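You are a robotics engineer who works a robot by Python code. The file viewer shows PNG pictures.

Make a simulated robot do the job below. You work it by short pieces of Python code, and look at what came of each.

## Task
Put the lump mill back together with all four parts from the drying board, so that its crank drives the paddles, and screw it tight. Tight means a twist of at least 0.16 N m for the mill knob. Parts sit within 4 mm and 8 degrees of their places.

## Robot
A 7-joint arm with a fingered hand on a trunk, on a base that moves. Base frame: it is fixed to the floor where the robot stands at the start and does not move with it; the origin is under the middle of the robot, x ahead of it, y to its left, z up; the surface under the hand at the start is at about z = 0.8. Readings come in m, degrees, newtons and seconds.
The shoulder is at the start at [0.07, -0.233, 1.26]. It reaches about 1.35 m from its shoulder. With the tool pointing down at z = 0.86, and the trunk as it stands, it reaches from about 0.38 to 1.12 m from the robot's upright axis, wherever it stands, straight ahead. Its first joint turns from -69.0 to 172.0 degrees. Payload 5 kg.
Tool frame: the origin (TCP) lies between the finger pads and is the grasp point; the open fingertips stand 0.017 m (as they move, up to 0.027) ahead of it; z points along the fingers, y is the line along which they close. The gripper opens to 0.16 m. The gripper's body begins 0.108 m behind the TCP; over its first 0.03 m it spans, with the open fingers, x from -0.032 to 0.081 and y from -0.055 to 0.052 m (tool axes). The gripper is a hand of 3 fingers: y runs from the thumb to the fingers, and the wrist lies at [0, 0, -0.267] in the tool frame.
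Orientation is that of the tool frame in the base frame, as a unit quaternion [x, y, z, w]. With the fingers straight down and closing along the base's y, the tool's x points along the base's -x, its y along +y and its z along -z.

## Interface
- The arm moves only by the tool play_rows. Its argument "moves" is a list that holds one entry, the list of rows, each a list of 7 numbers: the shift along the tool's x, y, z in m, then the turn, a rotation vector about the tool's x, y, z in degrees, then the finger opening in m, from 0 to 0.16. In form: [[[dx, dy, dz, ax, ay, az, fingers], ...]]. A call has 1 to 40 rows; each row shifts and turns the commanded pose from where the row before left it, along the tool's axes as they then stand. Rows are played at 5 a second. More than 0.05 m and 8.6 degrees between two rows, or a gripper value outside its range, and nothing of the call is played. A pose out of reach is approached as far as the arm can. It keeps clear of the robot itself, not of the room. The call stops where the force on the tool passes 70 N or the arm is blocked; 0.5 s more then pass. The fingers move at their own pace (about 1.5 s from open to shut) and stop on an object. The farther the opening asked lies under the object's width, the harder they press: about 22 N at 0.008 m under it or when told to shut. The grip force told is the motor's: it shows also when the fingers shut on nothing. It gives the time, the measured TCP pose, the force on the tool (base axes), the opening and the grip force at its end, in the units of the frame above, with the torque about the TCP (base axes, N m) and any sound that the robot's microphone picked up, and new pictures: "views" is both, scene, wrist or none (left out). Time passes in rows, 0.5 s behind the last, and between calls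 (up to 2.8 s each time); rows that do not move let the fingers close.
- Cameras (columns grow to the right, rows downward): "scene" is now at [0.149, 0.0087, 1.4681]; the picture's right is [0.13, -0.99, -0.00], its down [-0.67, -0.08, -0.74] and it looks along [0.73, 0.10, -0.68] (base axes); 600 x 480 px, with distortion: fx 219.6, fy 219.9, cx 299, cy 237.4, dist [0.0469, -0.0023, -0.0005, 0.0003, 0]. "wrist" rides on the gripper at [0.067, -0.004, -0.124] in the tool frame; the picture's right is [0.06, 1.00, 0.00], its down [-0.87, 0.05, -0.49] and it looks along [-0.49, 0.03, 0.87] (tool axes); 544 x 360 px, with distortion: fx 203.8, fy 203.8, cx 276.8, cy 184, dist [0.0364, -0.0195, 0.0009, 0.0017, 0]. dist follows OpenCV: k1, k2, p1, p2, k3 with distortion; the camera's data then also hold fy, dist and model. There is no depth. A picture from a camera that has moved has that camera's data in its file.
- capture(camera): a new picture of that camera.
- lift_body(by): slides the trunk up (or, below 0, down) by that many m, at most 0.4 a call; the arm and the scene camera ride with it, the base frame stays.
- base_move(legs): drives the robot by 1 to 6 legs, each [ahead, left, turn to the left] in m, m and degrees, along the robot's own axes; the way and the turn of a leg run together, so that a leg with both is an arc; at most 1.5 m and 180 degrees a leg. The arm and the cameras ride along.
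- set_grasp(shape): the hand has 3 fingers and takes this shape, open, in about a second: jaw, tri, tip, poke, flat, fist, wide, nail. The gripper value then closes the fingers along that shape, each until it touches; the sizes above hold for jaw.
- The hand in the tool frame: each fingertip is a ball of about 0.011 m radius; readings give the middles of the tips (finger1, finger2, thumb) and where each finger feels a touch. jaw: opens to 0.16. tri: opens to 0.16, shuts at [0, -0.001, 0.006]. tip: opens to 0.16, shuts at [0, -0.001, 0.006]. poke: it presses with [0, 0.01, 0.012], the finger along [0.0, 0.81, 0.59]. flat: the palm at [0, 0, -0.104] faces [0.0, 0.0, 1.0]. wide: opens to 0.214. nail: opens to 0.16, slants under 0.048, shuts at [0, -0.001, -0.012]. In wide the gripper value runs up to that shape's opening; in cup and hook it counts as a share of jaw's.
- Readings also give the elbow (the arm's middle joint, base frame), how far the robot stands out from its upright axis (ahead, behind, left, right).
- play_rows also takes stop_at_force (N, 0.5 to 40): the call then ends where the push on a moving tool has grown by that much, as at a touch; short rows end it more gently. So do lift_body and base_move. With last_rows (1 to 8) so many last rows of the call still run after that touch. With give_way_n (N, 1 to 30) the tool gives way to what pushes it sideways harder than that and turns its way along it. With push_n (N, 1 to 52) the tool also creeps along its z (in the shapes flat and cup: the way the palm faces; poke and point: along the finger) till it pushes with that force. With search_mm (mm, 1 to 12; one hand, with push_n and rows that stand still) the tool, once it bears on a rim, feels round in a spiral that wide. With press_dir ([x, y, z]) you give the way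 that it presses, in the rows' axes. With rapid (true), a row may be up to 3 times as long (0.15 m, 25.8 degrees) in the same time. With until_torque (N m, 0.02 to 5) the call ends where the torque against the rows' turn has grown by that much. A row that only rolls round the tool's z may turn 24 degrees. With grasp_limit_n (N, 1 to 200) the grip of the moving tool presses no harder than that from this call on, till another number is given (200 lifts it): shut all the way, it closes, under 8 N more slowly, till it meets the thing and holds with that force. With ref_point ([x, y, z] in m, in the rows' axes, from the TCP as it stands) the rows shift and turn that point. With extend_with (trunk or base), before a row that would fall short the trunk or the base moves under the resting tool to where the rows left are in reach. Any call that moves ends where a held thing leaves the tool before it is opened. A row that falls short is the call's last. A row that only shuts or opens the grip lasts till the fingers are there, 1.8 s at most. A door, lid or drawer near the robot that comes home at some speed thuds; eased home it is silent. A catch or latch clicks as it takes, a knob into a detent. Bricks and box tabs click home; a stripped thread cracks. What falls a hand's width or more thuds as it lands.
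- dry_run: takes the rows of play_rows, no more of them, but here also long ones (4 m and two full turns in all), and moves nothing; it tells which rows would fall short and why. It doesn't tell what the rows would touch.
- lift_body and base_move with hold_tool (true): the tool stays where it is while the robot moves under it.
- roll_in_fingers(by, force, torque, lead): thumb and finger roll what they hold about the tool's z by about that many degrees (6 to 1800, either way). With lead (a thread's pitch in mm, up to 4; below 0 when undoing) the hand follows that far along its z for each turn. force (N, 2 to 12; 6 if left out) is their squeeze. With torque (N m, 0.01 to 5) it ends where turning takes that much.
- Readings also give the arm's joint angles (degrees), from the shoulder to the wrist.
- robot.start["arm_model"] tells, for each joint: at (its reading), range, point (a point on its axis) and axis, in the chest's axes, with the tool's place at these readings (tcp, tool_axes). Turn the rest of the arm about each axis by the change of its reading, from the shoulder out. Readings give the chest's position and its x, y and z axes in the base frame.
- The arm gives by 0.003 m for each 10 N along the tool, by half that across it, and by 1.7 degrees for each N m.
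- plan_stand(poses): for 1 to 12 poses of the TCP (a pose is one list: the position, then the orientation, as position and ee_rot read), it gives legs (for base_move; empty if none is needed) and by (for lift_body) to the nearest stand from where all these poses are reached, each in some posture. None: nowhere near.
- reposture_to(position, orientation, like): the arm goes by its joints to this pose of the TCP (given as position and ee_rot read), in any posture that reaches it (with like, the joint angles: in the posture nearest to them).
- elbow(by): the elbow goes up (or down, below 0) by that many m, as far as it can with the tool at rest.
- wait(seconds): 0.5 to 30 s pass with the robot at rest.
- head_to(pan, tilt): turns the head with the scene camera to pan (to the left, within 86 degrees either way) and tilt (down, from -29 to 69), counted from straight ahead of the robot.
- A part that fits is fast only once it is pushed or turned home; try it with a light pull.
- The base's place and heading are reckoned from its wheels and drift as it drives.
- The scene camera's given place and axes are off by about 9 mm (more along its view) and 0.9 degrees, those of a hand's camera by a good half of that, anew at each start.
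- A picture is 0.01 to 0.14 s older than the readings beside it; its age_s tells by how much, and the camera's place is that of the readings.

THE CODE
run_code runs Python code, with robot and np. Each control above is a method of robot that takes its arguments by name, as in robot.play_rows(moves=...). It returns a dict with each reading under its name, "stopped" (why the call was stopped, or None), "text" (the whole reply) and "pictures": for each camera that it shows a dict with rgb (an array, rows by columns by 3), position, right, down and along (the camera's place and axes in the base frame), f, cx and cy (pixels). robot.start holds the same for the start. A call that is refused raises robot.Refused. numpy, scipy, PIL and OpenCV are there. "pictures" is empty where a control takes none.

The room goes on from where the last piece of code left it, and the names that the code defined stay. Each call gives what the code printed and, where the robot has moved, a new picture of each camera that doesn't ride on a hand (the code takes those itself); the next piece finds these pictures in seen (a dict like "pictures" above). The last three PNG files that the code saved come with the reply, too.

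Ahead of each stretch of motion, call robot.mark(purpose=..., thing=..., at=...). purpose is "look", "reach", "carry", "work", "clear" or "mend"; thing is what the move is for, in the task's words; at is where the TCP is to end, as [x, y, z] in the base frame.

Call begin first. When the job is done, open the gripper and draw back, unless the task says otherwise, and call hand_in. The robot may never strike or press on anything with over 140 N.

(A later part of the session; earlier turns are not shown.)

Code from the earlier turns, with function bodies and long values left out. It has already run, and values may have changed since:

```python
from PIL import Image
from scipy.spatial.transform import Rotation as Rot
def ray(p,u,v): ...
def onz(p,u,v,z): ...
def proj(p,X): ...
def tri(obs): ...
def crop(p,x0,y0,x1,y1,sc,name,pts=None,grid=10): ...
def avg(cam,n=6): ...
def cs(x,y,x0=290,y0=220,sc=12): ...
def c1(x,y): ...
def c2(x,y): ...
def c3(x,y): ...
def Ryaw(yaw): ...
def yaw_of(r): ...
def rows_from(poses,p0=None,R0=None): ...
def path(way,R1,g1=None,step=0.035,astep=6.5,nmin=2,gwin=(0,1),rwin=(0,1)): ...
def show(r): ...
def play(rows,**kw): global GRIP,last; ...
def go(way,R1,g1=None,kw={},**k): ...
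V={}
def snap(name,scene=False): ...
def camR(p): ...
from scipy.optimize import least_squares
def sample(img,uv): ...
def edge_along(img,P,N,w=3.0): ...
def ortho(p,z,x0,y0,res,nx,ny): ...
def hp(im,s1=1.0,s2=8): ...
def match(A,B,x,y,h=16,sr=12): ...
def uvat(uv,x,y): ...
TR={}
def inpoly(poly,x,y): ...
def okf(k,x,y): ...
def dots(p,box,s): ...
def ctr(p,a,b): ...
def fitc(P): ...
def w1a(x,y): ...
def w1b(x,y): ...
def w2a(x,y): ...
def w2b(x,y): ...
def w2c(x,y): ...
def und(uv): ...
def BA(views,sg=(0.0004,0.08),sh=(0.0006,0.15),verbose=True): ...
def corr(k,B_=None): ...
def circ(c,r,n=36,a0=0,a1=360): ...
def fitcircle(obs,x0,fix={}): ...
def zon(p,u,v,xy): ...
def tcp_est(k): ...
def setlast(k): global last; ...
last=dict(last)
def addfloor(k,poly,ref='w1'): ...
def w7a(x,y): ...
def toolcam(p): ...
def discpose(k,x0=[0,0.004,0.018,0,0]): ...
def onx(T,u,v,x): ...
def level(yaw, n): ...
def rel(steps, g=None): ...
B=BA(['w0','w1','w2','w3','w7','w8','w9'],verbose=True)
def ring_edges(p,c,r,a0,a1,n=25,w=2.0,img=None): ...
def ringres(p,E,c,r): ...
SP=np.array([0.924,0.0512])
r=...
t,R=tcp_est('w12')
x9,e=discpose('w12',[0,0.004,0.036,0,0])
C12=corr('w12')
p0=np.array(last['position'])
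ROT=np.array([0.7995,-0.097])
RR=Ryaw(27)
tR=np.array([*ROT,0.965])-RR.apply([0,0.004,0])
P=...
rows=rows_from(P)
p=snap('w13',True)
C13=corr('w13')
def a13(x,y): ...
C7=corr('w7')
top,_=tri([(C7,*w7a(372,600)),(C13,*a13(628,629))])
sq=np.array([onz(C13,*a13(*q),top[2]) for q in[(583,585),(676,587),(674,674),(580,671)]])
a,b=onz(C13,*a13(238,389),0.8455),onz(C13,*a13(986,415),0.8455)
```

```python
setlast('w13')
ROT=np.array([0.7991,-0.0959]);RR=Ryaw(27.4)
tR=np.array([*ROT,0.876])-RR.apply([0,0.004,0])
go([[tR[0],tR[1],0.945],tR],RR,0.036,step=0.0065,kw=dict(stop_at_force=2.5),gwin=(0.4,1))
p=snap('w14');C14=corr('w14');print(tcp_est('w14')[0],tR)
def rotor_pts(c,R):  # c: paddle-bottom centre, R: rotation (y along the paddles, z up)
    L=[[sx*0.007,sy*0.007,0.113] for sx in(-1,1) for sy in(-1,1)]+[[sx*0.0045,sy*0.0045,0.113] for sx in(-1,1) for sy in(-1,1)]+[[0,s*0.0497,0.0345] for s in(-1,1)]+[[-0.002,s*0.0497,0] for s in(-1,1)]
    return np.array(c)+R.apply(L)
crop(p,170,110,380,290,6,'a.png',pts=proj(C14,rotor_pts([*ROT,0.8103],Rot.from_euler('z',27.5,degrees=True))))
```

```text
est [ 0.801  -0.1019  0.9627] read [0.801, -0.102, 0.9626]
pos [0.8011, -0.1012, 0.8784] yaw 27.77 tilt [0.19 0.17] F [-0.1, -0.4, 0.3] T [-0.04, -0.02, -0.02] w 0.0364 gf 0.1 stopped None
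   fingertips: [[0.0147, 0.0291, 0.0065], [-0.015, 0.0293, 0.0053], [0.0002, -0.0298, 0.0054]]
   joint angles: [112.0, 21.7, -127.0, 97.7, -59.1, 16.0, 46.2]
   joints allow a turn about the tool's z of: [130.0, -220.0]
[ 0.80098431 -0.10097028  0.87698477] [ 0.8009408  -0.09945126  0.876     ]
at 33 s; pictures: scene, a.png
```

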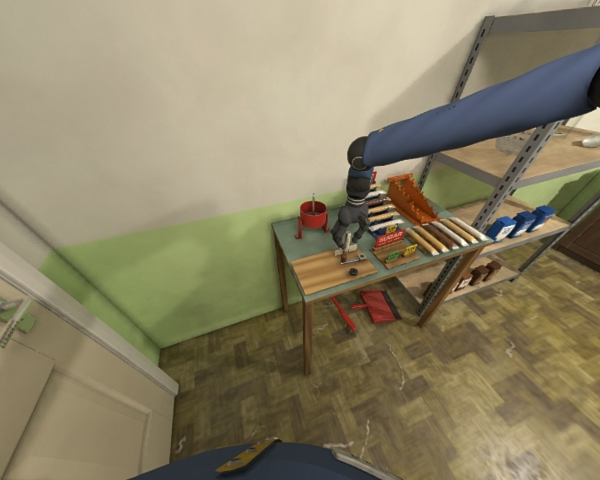

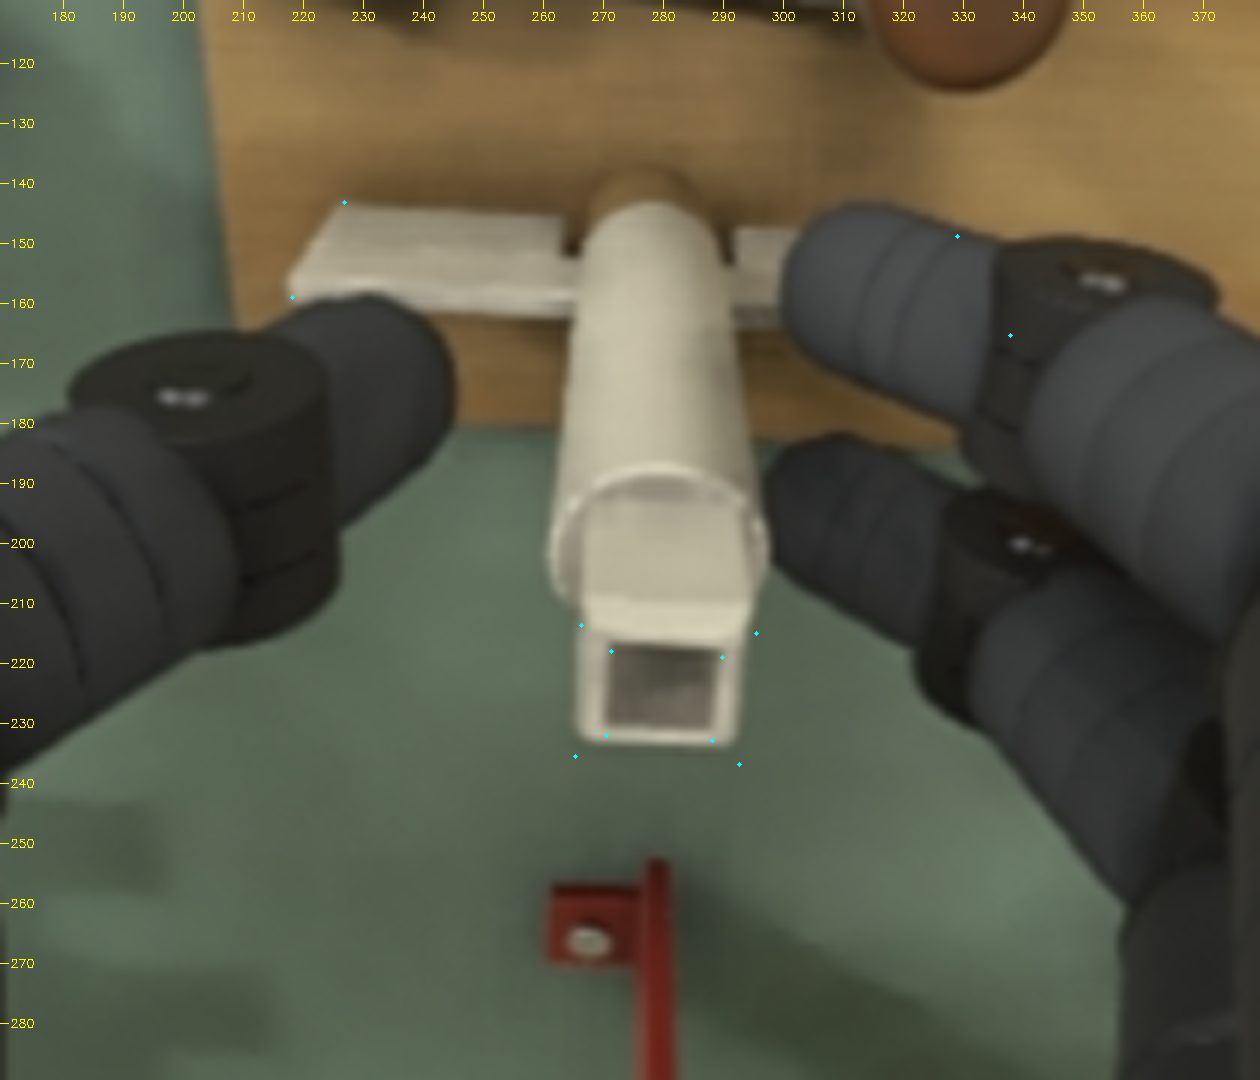

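```python
play([[0,0.001,0,0,0,0,0.024],[0,0,0,0,0,0,0.0],[0,0,0,0,0,0,0.0]],grasp_limit_n=16)
p=snap('w15');C15=corr('w15');print(tcp_est('w15')[0])
crop(p,170,110,380,290,6,'a.png',pts=proj(C15,rotor_pts([*ROT,0.8103],Rot.from_euler('z',27.5,degrees=True))))
```

```text
pos [0.8006, -0.0997, 0.877] yaw 27.77 tilt [0.19 0.17] F [-0.9, -0.6, -0.2] T [0.02, -0.01, 0.0] w 0.0107 gf 12.9 stopped None
   mean force: [-0.15, -0.26, 0.17]
   fingertips: [[0.0157, 0.0164, 0.0066], [-0.0155, 0.0135, 0.0056], [-0.0006, -0.0141, 0.0043]]
   touch: [[0.0076, 0.012, 0.0057], [-0.0065, 0.0096, 0.005], [0.0, -0.006, 0.0041]]
   joint angles: [111.9, 21.7, -127.0, 97.7, -59.1, 16.0, 46.3]
   joints allow a turn about the tool's z of: [130.0, -220.0]
[ 0.80116473 -0.0988662   0.87693015]
at 35 s; pictures: scene, a.png
```

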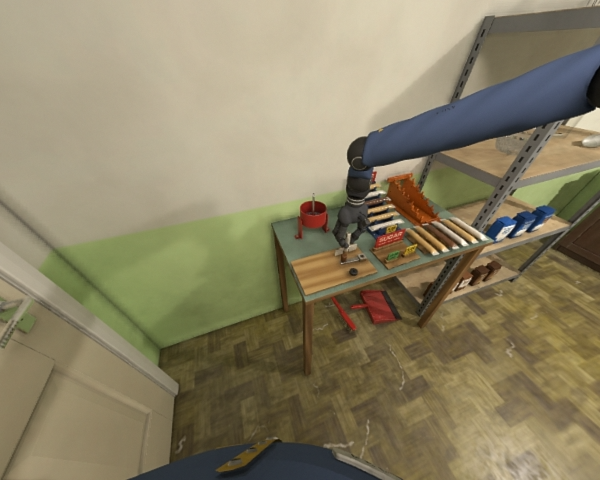

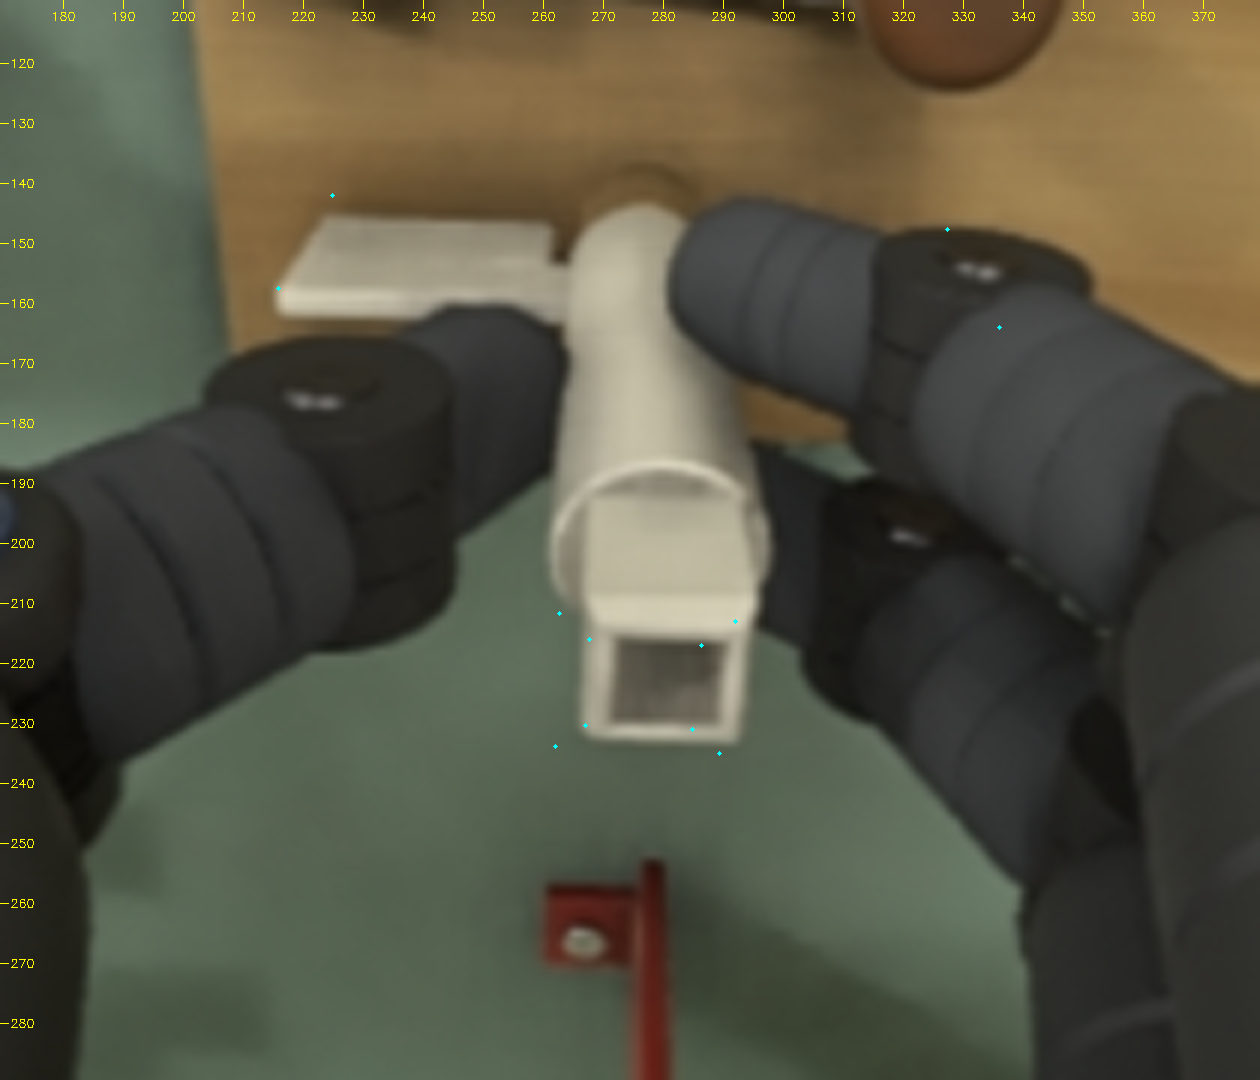

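```python
setlast('w15');p0=np.array(last['position'])
SP=np.array([0.9241,0.0514])
tR=np.array([*SP,1.087])-RR.apply([0,0.004,0])
robot.mark(purpose='carry',thing='paddle rotor',at=[float(tR[0]),float(tR[1]),0.954])
go([[p0[0],p0[1],0.99],[0.86,-0.03,1.095],tR],RR,step=0.033)
p=snap('w16',True);C16=corr('w16');print(tcp_est('w16')[0],tR)
crop(p,170,60,380,250,6,'a.png',pts=proj(C16,np.r_[circ([*SP,0.9434],0.0575,36),[[*SP,1.013],[*SP,0.905]]]))
crop(V['w16_s'],280,130,360,240,9,'s.png')
```

```text
est [ 0.8012 -0.0989  0.8769] read [0.8006, -0.0997, 0.877]
pos [0.9257, 0.0474, 1.0858] yaw 27.66 tilt [ 0.19 -0.31] F [0.4, 0.0, -1.3] T [0.0, 0.02, -0.01] w 0.0103 gf 16.4 stopped None
   fingertips: [[0.0157, 0.0164, 0.0066], [-0.0149, 0.0137, 0.0058], [-0.0006, -0.0141, 0.0037]]
   touch: [[0.0084, 0.0127, 0.0054], [-0.0083, 0.01, 0.0058], [0.001, -0.005, 0.0043]]
   joint angles: [119.1, 1.8, -125.1, 66.2, -70.9, 39.4, 34.4]
   joints allow a turn about the tool's z of: [140.0, -220.0]
[0.92571485 0.04667818 1.08569413] [0.9259408  0.04784874 1.087     ]
at 38 s; pictures: scene, a.png, s.png
```

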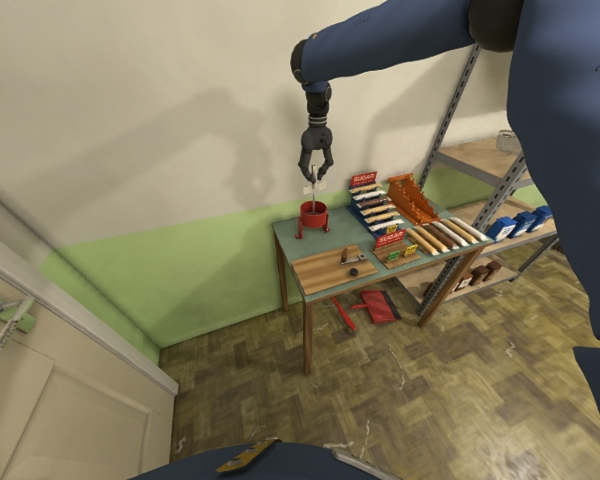

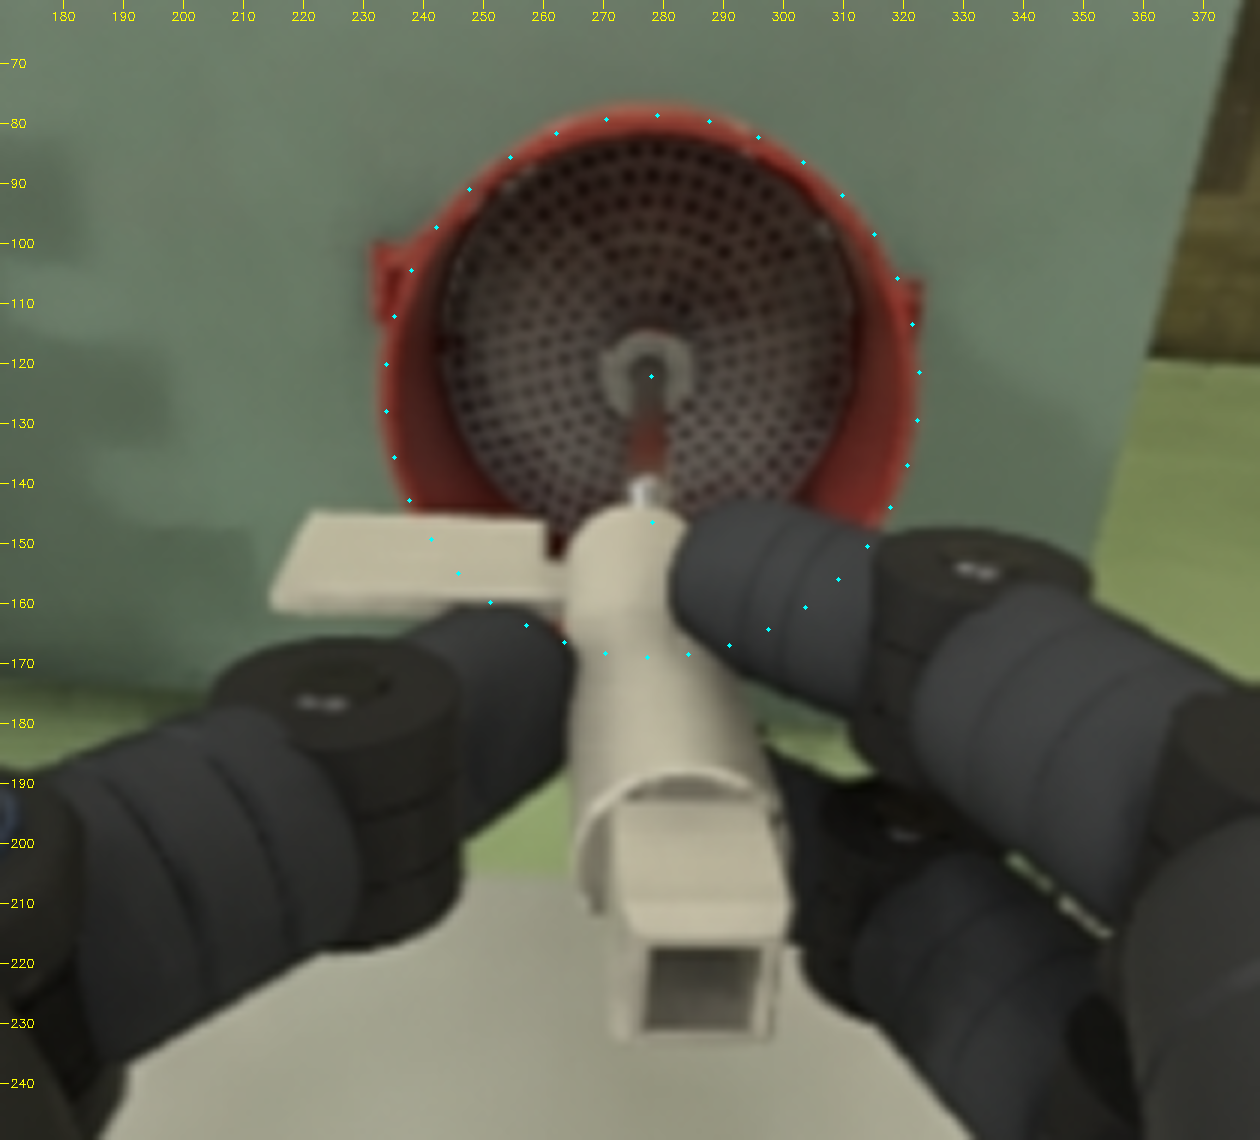

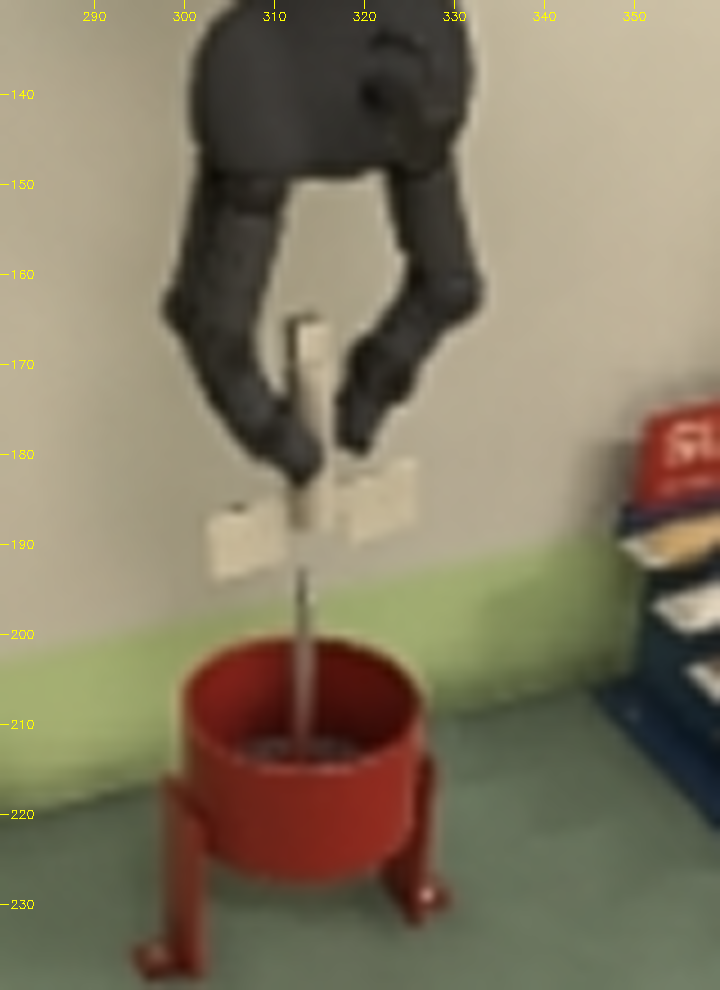

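```python
ims=[]
for k in('w14','w16'):
    crop(V[k],205,132,310,242,7,'t.png');ims.append(np.array(Image.open('t.png')))
Image.fromarray(np.hstack(ims)).save('a.png')
crop(V['w13_s'] ,320,200,380,280,8,'t1.png');crop(V['w16_s'],320,200,380,280,8,'t2.png')
Image.fromarray(np.hstack([np.array(Image.open(f)) for f in('t1.png','t2.png')])).save('s.png')
```

```text
at 38 s; pictures: t1.png, t2.png, s.png
```

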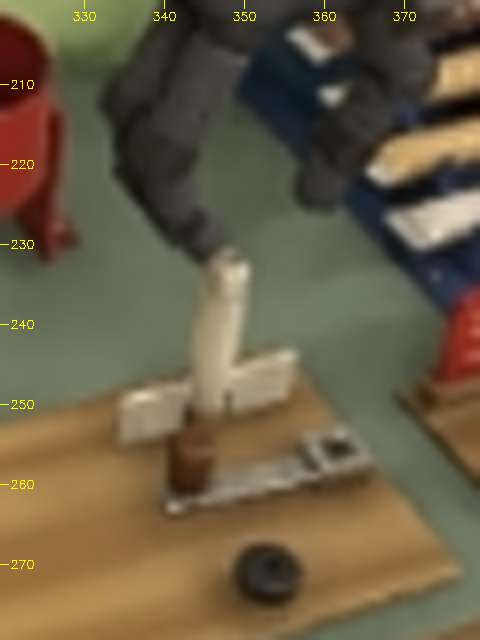

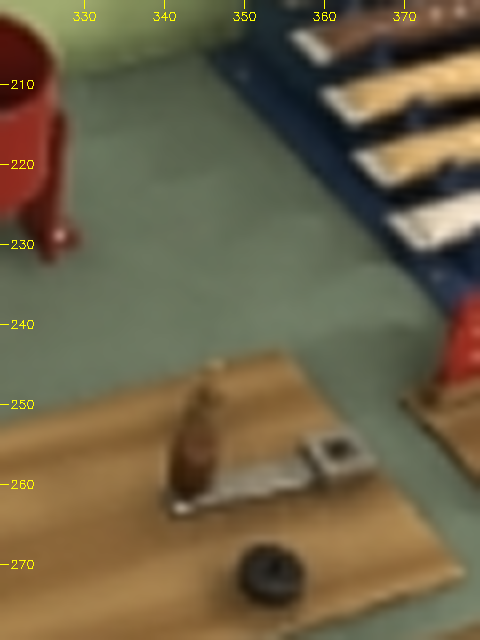

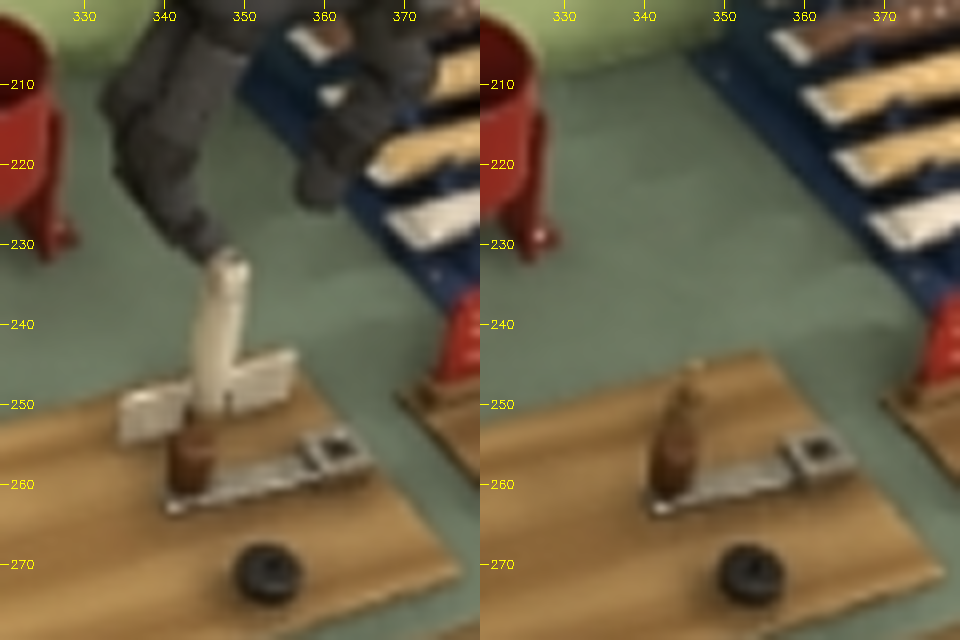

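View /workdir/runs/start0/a.png

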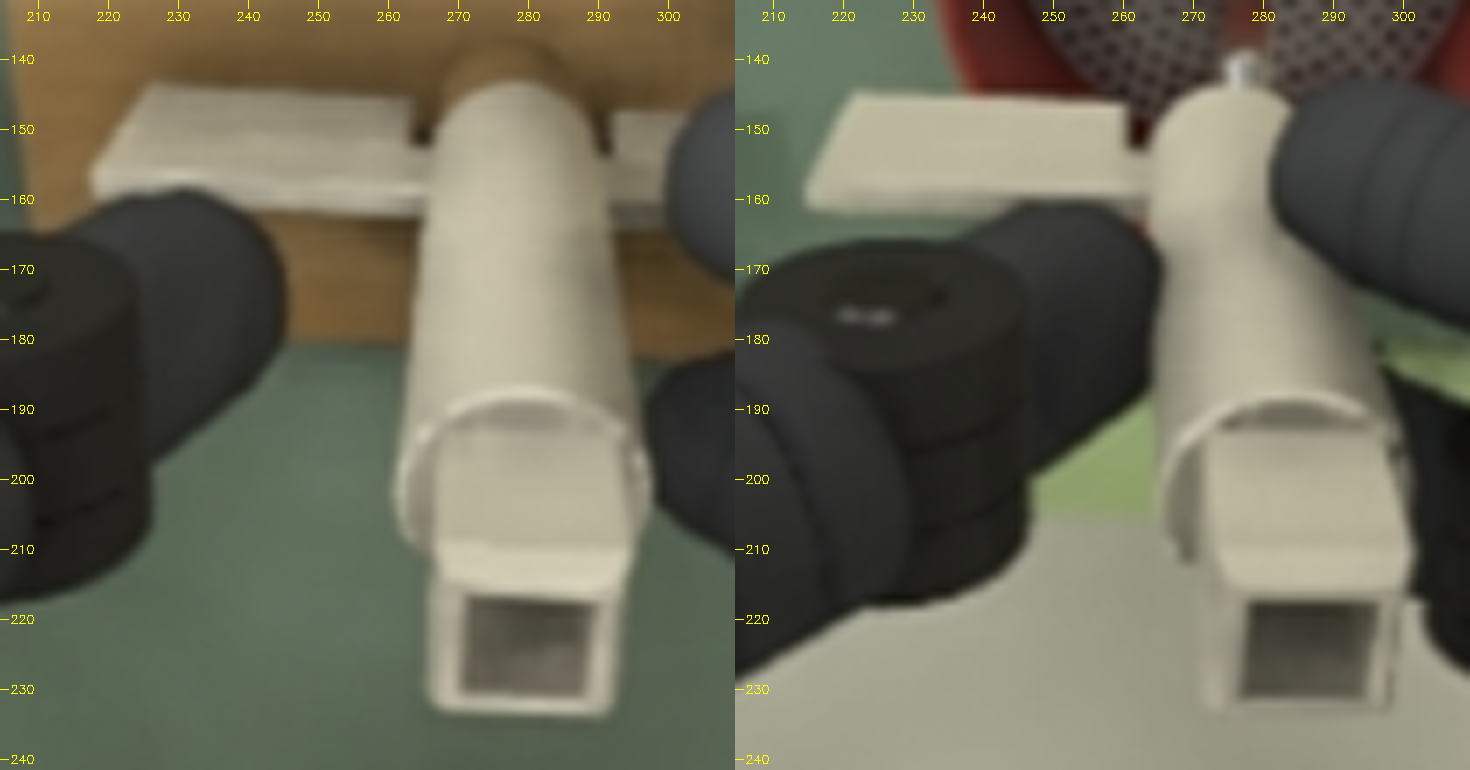

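```python
def aL(x,y): return cs(x,y,205,132,7)
def aR(x,y): return cs(x-735,y,205,132,7)
pairs=[((464,594),(1247,600),'t'),((593,600),(1378,601),'t'),((587,699),(1368,699),'t'),((459,694),(1240,697),'t'),
((151,83),(853,92),'p'),((412,98),(1127,103),'p'),((409,144),(1127,149),'p'),((89,175),(803,190),'p'),((521,80),(1225,84),'b'),((525,390),(1291,398),'s')]
Rr=Rot.from_euler('z',27.5,degrees=True);c0=np.array([*ROT,0.8103])
Mp=[]
for a,b,ty in pairs:
    o,d=ray(C14,*aL(*a));o=Rr.inv().apply(o-c0);d=Rr.inv().apply(d)
    ax,val={'t':(2,0.1125),'p':(0,-0.002),'b':(0,-0.0105),'s':(0,-0.0100)}[ty]
    Mp.append(o+d*(val-o[ax])/d[ax])
Mp=np.array(Mp);print(Mp.round(4))
T=toolcam(V['w16']);obs=np.array([aR(*b) for a,b,ty in pairs])
Rflip=Rot.from_quat([0,1,0,0])
def f(x): 
    r=(proj(T,x[:3]+(Rot.from_rotvec(x[3:])*Rflip).apply(Mp))-obs);r[-2:,0]*=0.4
    ax=(Rot.from_rotvec(x[3:])*Rflip).apply([0,0,0.06])+x[:3]
    return np.r_[r.ravel()/0.3,(ax[0]-0)/0.0006,(ax[2]-0.0066)/0.001]
s=least_squares(f,[0,0.004,0.0667,0,0,0],x_scale=[1e-3]*3+[0.02]*3);xr=s.x;print(xr[:3].round(4),np.degrees(xr[3:]).round(2),(s.fun).round(1))
Rrt=Rot.from_rotvec(xr[3:])*Rflip
bore=xr[:3]+Rrt.apply([0,0,0.018]);nr=Rrt.apply([0,0,-1]);print('bore',bore,'axis',nr,'grip',xr[:3]+Rrt.apply([0,0,0.06]))
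# spindle axis from this picture
x=np.array([*SP,0.9434])
for it in range(2):
    E1=ring_edges(C16,x,0.0575,100,290,40,1.5);E2=ring_edges(C16,x,0.0543,170,245,20,1.5)
    s=least_squares(lambda y:np.r_[ringres(C16,E1,np.array([*y,0.9434]),0.0575),ringres(C16,E2,np.array([*y,0.9434]),0.0543)],x[:2],loss='soft_l1',f_scale=0.3,x_scale=1e-3);x[:2]=s.x
print('rim',x,'hub',onz(C16,*cs(647,374,170,60,6),0.9046))
t,R=tcp_est('w16');print('bore now',t+R.apply(bore),R.apply(nr))
```

```text
[[-5.200e-03 -4.800e-03  1.125e-01]
 [-5.200e-03  4.100e-03  1.125e-01]
 [ 3.900e-03  4.500e-03  1.125e-01]
 [ 4.000e-03 -4.800e-03  1.125e-01]
 [-2.000e-03 -5.040e-02  5.000e-04]
 [-2.000e-03 -1.450e-02  5.000e-04]
 [-2.000e-03 -1.390e-02  1.820e-02]
 [-2.000e-03 -5.050e-02  3.410e-02]
 [-1.050e-02 -1.000e-04  1.600e-02]
 [-1.000e-02 -6.000e-04  9.240e-02]]
[-0.0009  0.0019  0.0663] [ 3.53 -0.04  0.19] [ 0.4 -0.1 -0.8 -0.   0.2  0.5  0.4  1.6  1.4  0.6 -2.5  0.1 -0.9  0.2
  1.1 -1.   2.1 -0.4 -0.8 -2.3 -1.4 -0.2]
bore [-0.00088506  0.00296395  0.0482897 ] axis [-6.60261649e-04 -6.15547863e-02  9.98103488e-01] grip [-0.00085733  0.00554925  0.00636935]
rim [0.92422121 0.05081861 0.9434    ] hub [0.9243035  0.05020987 0.9046    ]
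bore now [0.92524259 0.04944053 1.03738668] [ 0.03162685 -0.05987215 -0.9977049 ]
at 38 s; pictures: none, as the robot has not moved
```

```python
setlast('w16')
Rl=level(27.4,nr);print(Rl.apply(nr))
tR=np.array([0.9242,0.0507,1.0175])-Rl.apply(bore)
go([tR],Rl,step=0.008,nmin=4)
p=snap('w17',True);C17=corr('w17');t,R=tcp_est('w17');print(t,tR,'bore',t+R.apply(bore),R.apply(nr))
def rimfit(C,a0=100,a1=300,z=0.9434,inner=(170,245)):
    x=np.array([*SP,z])
    for it in range(2):
        E1=ring_edges(C,x,0.0575,a0,a1,40,1.5);E2=ring_edges(C,x,0.0543,*inner,20,1.5)
        s=least_squares(lambda y:np.r_[ringres(C,E1,np.array([*y,z]),0.0575),ringres(C,E2,np.array([*y,z]),0.0543)],x[:2],loss='soft_l1',f_scale=0.3,x_scale=1e-3);x[:2]=s.x
    return x.round(4),np.median(abs(s.fun)).round(2)
print(rimfit(C17,120,280))
crop(p,170,60,380,250,6,'a.png',pts=np.r_[proj(C17,np.r_[circ([*SP,0.9434],0.0575,36),[[*SP,1.013],[*SP,0.905]]]),proj(T,xr[:3]+Rrt.apply(Mp))])
```

```text
est [0.9257 0.0467 1.0857] read [0.9257, 0.0474, 1.0858]
[ 1.82922659e-05 -3.43816765e-05 -9.99999999e-01]
pos [0.9266, 0.0455, 1.0665] yaw 27.21 tilt [-1.73  3.24] F [0.9, -0.5, -1.0] T [0.01, -0.03, 0.03] w 0.0103 gf 16.1 stopped None
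   fingertips: [[0.0157, 0.0164, 0.0066], [-0.0149, 0.0137, 0.0058], [-0.0006, -0.0141, 0.0037]]
   touch: [[0.0085, 0.0135, 0.006], [-0.0083, 0.0113, 0.0057], [0.0008, -0.0047, 0.0041]]
   joint angles: [117.6, 3.7, -124.6, 66.9, -68.1, 40.6, 35.6]
   joints allow a turn about the tool's z of: [140.0, -220.0]
[0.92573525 0.04619226 1.06696142] [0.92617096 0.04504353 1.06551649] bore [0.92376099 0.05195773 1.01895804] [-3.08258737e-04  2.14632573e-03 -9.99997649e-01]
(array([0.9244, 0.0511, 0.9434]), np.float64(0.23))
at 40 s; pictures: scene, a.png
```

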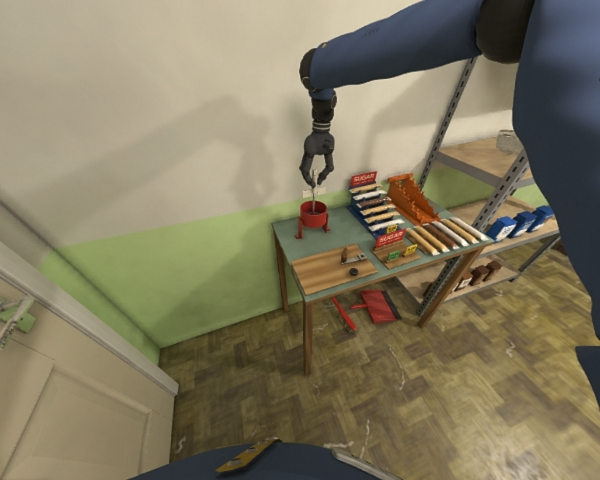

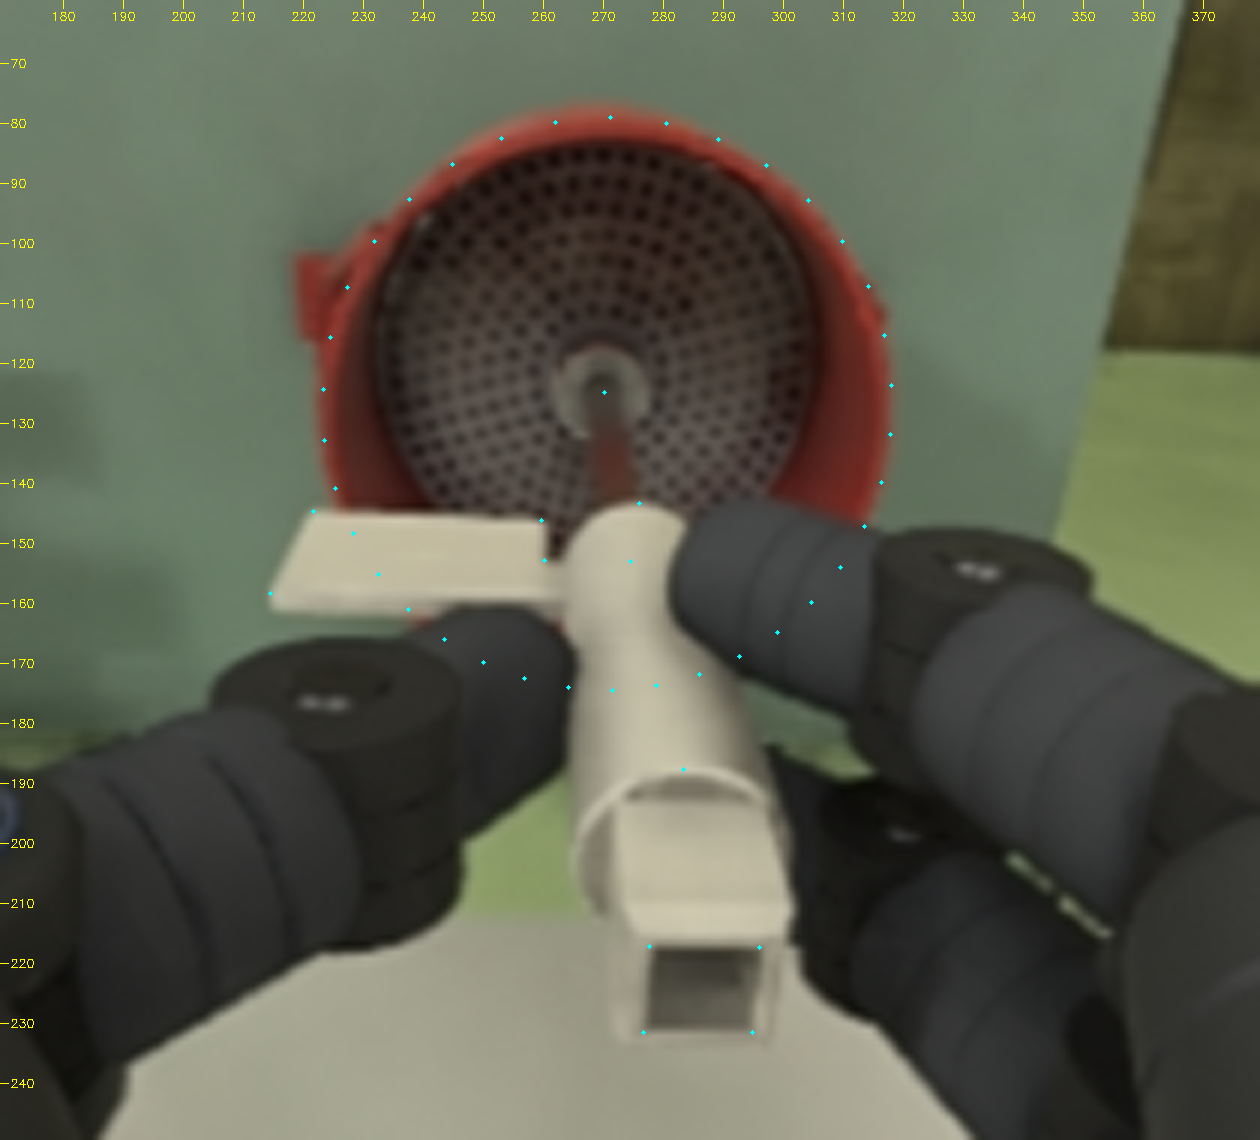

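```python
setlast('w17')
r=play(rel([[0.0006,-0.001,-0.002],[0,0,-0.003],[0,0,-0.004]]+[[0,0,-0.005]]*22),stop_at_force=4.5)
p=snap('w18',True);C18=corr('w18');t,R=tcp_est('w18');print(t,'bore',t+R.apply(bore),R.apply(nr))
crop(p,170,60,380,280,5,'a.png',pts=np.r_[proj(C18,np.r_[circ([*SP,0.9434],0.0575,36),[[*SP,1.013]]]),proj(T,xr[:3]+Rrt.apply(Mp))])
```

```text
est [0.9257 0.0462 1.067 ] read [0.9266, 0.0455, 1.0665]
pos [0.9268, 0.0461, 0.9742] yaw 27.21 tilt [-1.73  3.24] F [2.0, 2.7, -0.1] T [0.04, -0.01, -0.01] w 0.0093 gf 15.7 stopped stopped in row 22: the force on the tool changed by as much as was asked; the commanded pose now lies on the row's line, as far along as the tool got
   fingertips: [[0.0157, 0.0164, 0.0066], [-0.0149, 0.0137, 0.0058], [-0.0006, -0.0141, 0.0037]]
   touch: [[0.0085, 0.012, 0.0056], [-0.0075, 0.0112, 0.0052], [0.0011, -0.0052, 0.0043]]
   joint angles: [111.4, 4.8, -123.8, 68.2, -65.1, 34.0, 37.5]
   joints allow a turn about the tool's z of: [140.0, -220.0]
   stopped in row 22: the force on the tool changed by as much as was asked; the commanded pose now lies on the row's line, as far along as the tool got
[0.92649309 0.0459798  0.97475195] bore [0.92448197 0.05177778 0.92675401] [-0.0013073   0.00274411 -0.99999538]
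at 44 s; pictures: scene, a.png
```

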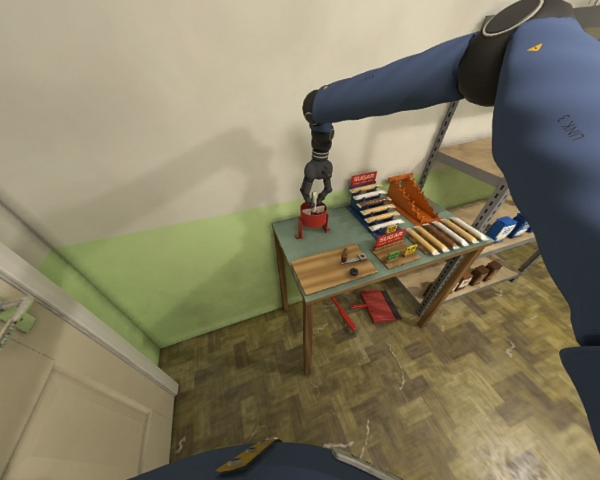

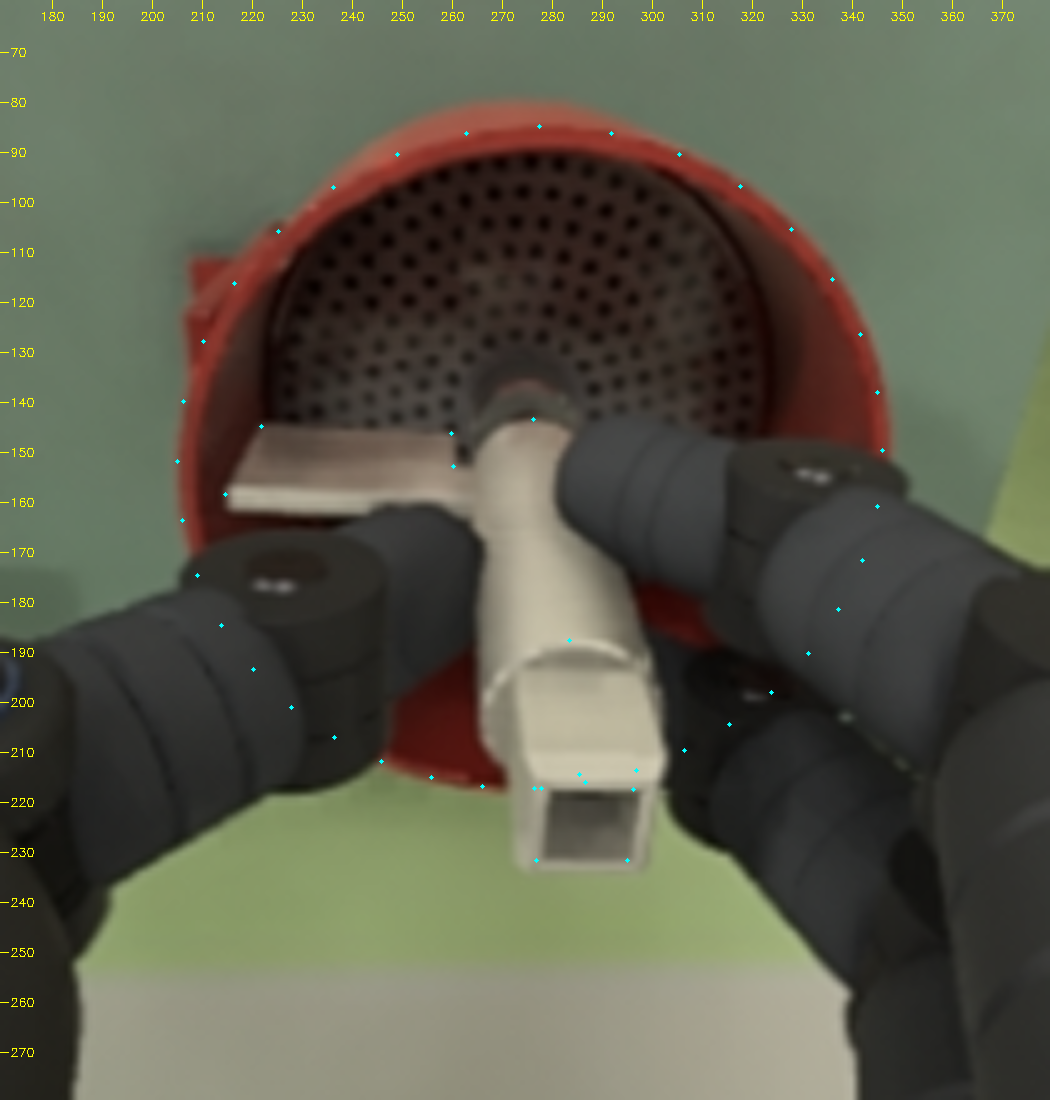

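```python
setlast('w18')
r=play(rel([[0.0004,0.0005,-0.004]]+[[0,0,-0.0045]]*3+[[0,0,-0.003]]*3),stop_at_force=5)
p=snap('w19',True);C19=corr('w19');t,R=tcp_est('w19');print(t,'bore',t+R.apply(bore),R.apply(nr))
crop(p,170,60,380,280,5,'a.png',pts=np.r_[proj(C19,np.r_[circ([*SP,0.9434],0.0575,36),[[*SP,1.013]]]),proj(T,xr[:3]+Rrt.apply(Mp))])
```

```text
est [0.9265 0.046  0.9748] read [0.9268, 0.0461, 0.9742]
pos [0.9262, 0.0454, 0.9511] yaw 27.21 tilt [-1.62  3.26] F [2.3, 1.5, 0.8] T [0.01, 0.0, -0.01] w 0.0097 gf 16.0 stopped stopped in row 7: the force on the tool changed by as much as was asked; the commanded pose now lies on the row's line, as far along as the tool got
   fingertips: [[0.0144, 0.0143, 0.0064], [-0.0149, 0.0137, 0.0058], [-0.0006, -0.0141, 0.0037]]
   touch: [[0.0081, 0.0118, 0.0064], [-0.008, 0.0104, 0.0054], [0.0, -0.005, 0.0038]]
   joint angles: [109.9, 4.9, -123.7, 68.3, -64.4, 32.5, 37.8]
   joints allow a turn about the tool's z of: [140.0, -220.0]
   stopped in row 7: the force on the tool changed by as much as was asked; the commanded pose now lies on the row's line, as far along as the tool got
[0.92608268 0.04633059 0.95098745] bore [0.92412761 0.05216327 0.9029914 ] [ 2.45943538e-05  3.52348434e-03 -9.99993792e-01]
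at 47 s; pictures: scene, a.png
```

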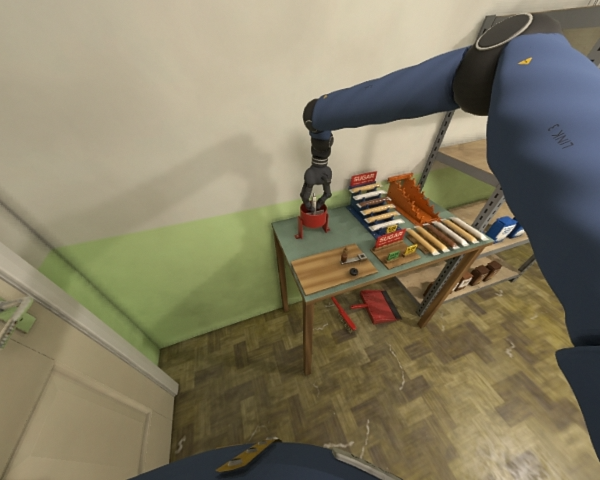

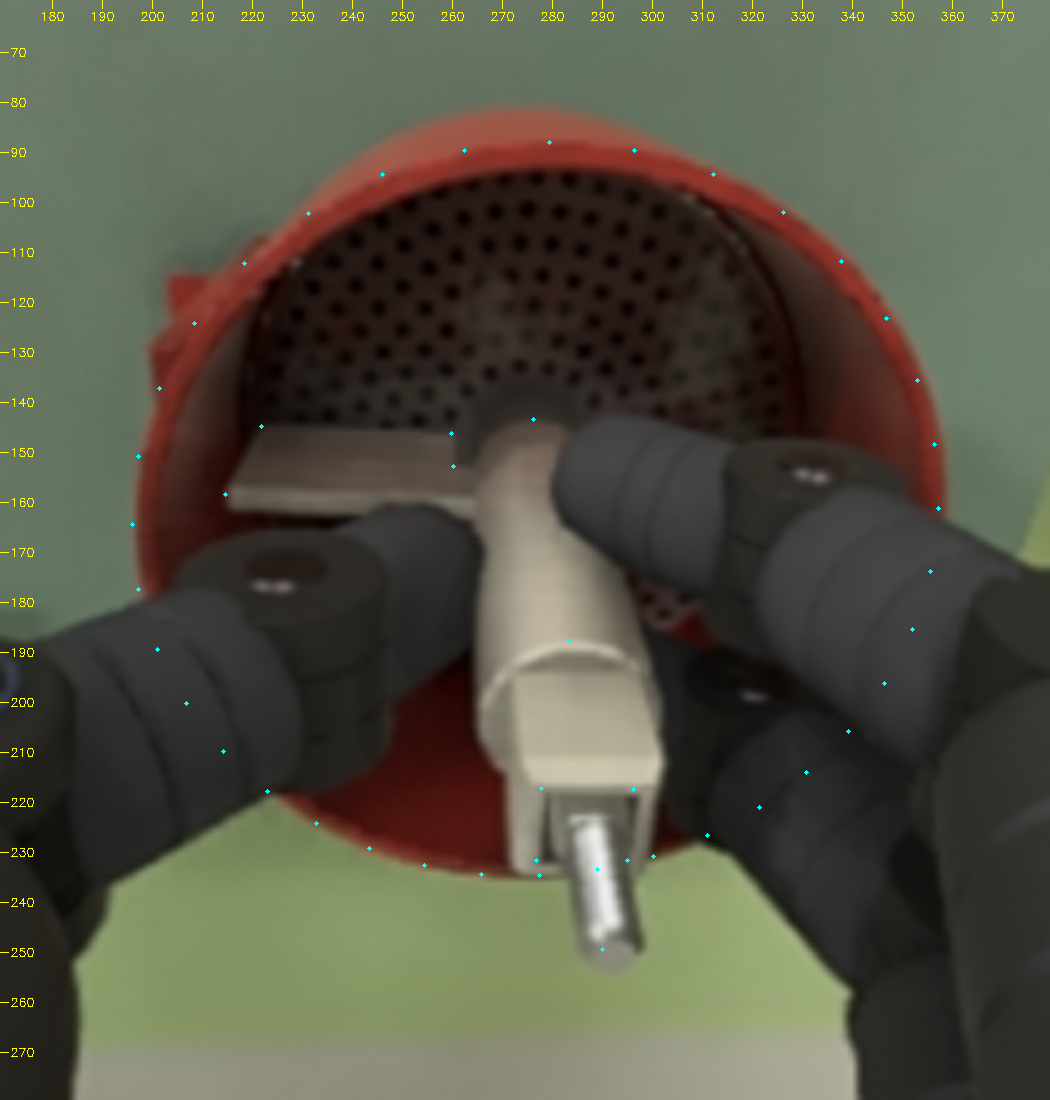

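```python
robot.mark(purpose='clear',thing='paddle rotor',at=[0.926,0.048,1.05])
play([[0,0,0,0,0,0,0.03]])
p=snap('w20');C20=corr('w20')
crop(p,200,125,350,275,7,'a.png')
print('sign',tri([(C13,22/2.4,272/2.4),(corr('w7'),0,105/2.4)]),tri([(C13,368/2.4,272/2.4),(corr('w7'),222/2.4,78/2.4)]))
def a13b(x,y): return cs(x,y,220,55,11)
for z in(0.828,):
    sq=np.array([onz(C13,*a13b(*q),z) for q in[(97,132),(376,172),(358,472),(93,432)]]);print(sq.round(4),np.linalg.norm(sq-np.roll(sq,1,0),axis=1),sq.mean(0))
    sq=np.array([onz(C13,*a13b(*q),z) for q in[(155,212),(305,234),(296,398),(150,376)]]);print(np.linalg.norm(sq-np.roll(sq,1,0),axis=1),sq.mean(0))
a,b=onz(C13,*a13b(400,247),0.816),onz(C13,*a13b(920,325),0.816);print(np.degrees(np.arctan2(*(b-a)[[1,0]]))-90)
print('arm corner',tri([(corr('w2'),*w2b(1160,803)),(corr('w7'),*w7a(903,198)),(corr('w3'),*cs(635,550,0,15,4))]))
CK=np.array([0.7732,-0.1599]);RK=Ryaw(112.3)
setlast('w20');p0=np.array(last['position'])
P=path([[p0[0],p0[1]+0.002,1.03],[p0[0],p0[1]+0.002,1.075],[0.84,-0.07,1.05],[CK[0],CK[1],0.95],[CK[0],CK[1],0.875]],RK,0.048,step=0.036,astep=8,gwin=(0.15,0.6),rwin=(0.12,0.92))
rows=rows_from(P)
for (q,Q,g),r in zip(P,rows): print(q.round(3),round(g,3),np.round(np.linalg.norm(r[3:6]),1))
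print(robot.dry_run(moves=[rows])['text'])
```

```text
pos [0.9244, 0.0457, 0.9513] yaw 27.21 tilt [-1.73  3.24] F [1.2, 0.5, -0.3] T [-0.02, -0.04, 0.01] w 0.0318 gf 0.2 stopped None
   mean force: [1.08, 0.44, -0.01]
   fingertips: [[0.0152, 0.0259, 0.006], [-0.0151, 0.0262, 0.0063], [-0.0001, -0.0269, 0.0055]]
   joint angles: [109.8, 4.9, -123.7, 68.3, -64.4, 32.5, 37.8]
   joints allow a turn about the tool's z of: [140.0, -220.0]
sign (array([ 0.8953, -0.3276,  0.8847]), [0.0042, 0.0042]) (array([ 0.8304, -0.213 ,  0.8852]), [0.0004, 0.0004])
[[ 0.7657 -0.1775  0.828 ]
 [ 0.7549 -0.152   0.828 ]
 [ 0.7806 -0.1413  0.828 ]
 [ 0.791  -0.1672  0.828 ]] [0.02739027 0.02768854 0.02782433 0.02794231] [ 0.7730598  -0.15948771  0.828     ]
[0.01505116 0.0150945  0.01517896 0.01518645] [ 0.77328204 -0.1599324   0.828     ]
22.241348577318107
arm corner (array([ 0.7335, -0.08  ,  0.8151]), [0.0008, 0.0011, 0.0004])
est [0.9254 0.046  0.9511] read [0.9244, 0.0457, 0.9513]
[0.925 0.046 0.964] 0.03 0.0
[0.925 0.047 0.982] 0.03 0.0
[0.925 0.047 1.003] 0.03 0.0
[0.925 0.048 1.029] 0.031 4.7
[0.925 0.047 1.057] 0.033 6.3
[0.909 0.026 1.067] 0.036 6.9
[ 0.891 -0.     1.065] 0.038 7.3
[ 0.871 -0.027  1.058] 0.041 7.5
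[ 0.852 -0.053  1.048] 0.044 7.7
[ 0.834 -0.077  1.034] 0.047 7.7
[ 0.818 -0.1    1.015] 0.048 7.5
[ 0.803 -0.12   0.995] 0.048 7.3
[ 0.79  -0.137  0.973] 0.048 6.9
[ 0.78 -0.15  0.95] 0.048 6.3
[ 0.775 -0.158  0.927] 0.048 5.7
[ 0.773 -0.16   0.906] 0.048 3.3
[ 0.773 -0.16   0.888] 0.048 0.0
[ 0.773 -0.16   0.875] 0.048 0.0
every row is in reach
fingertips at the last pose, as now bent (base frame): [[0.755, -0.184, 0.87], [0.744, -0.156, 0.87], [0.799, -0.15, 0.871]]
at 48 s; pictures: scene, a.png
```

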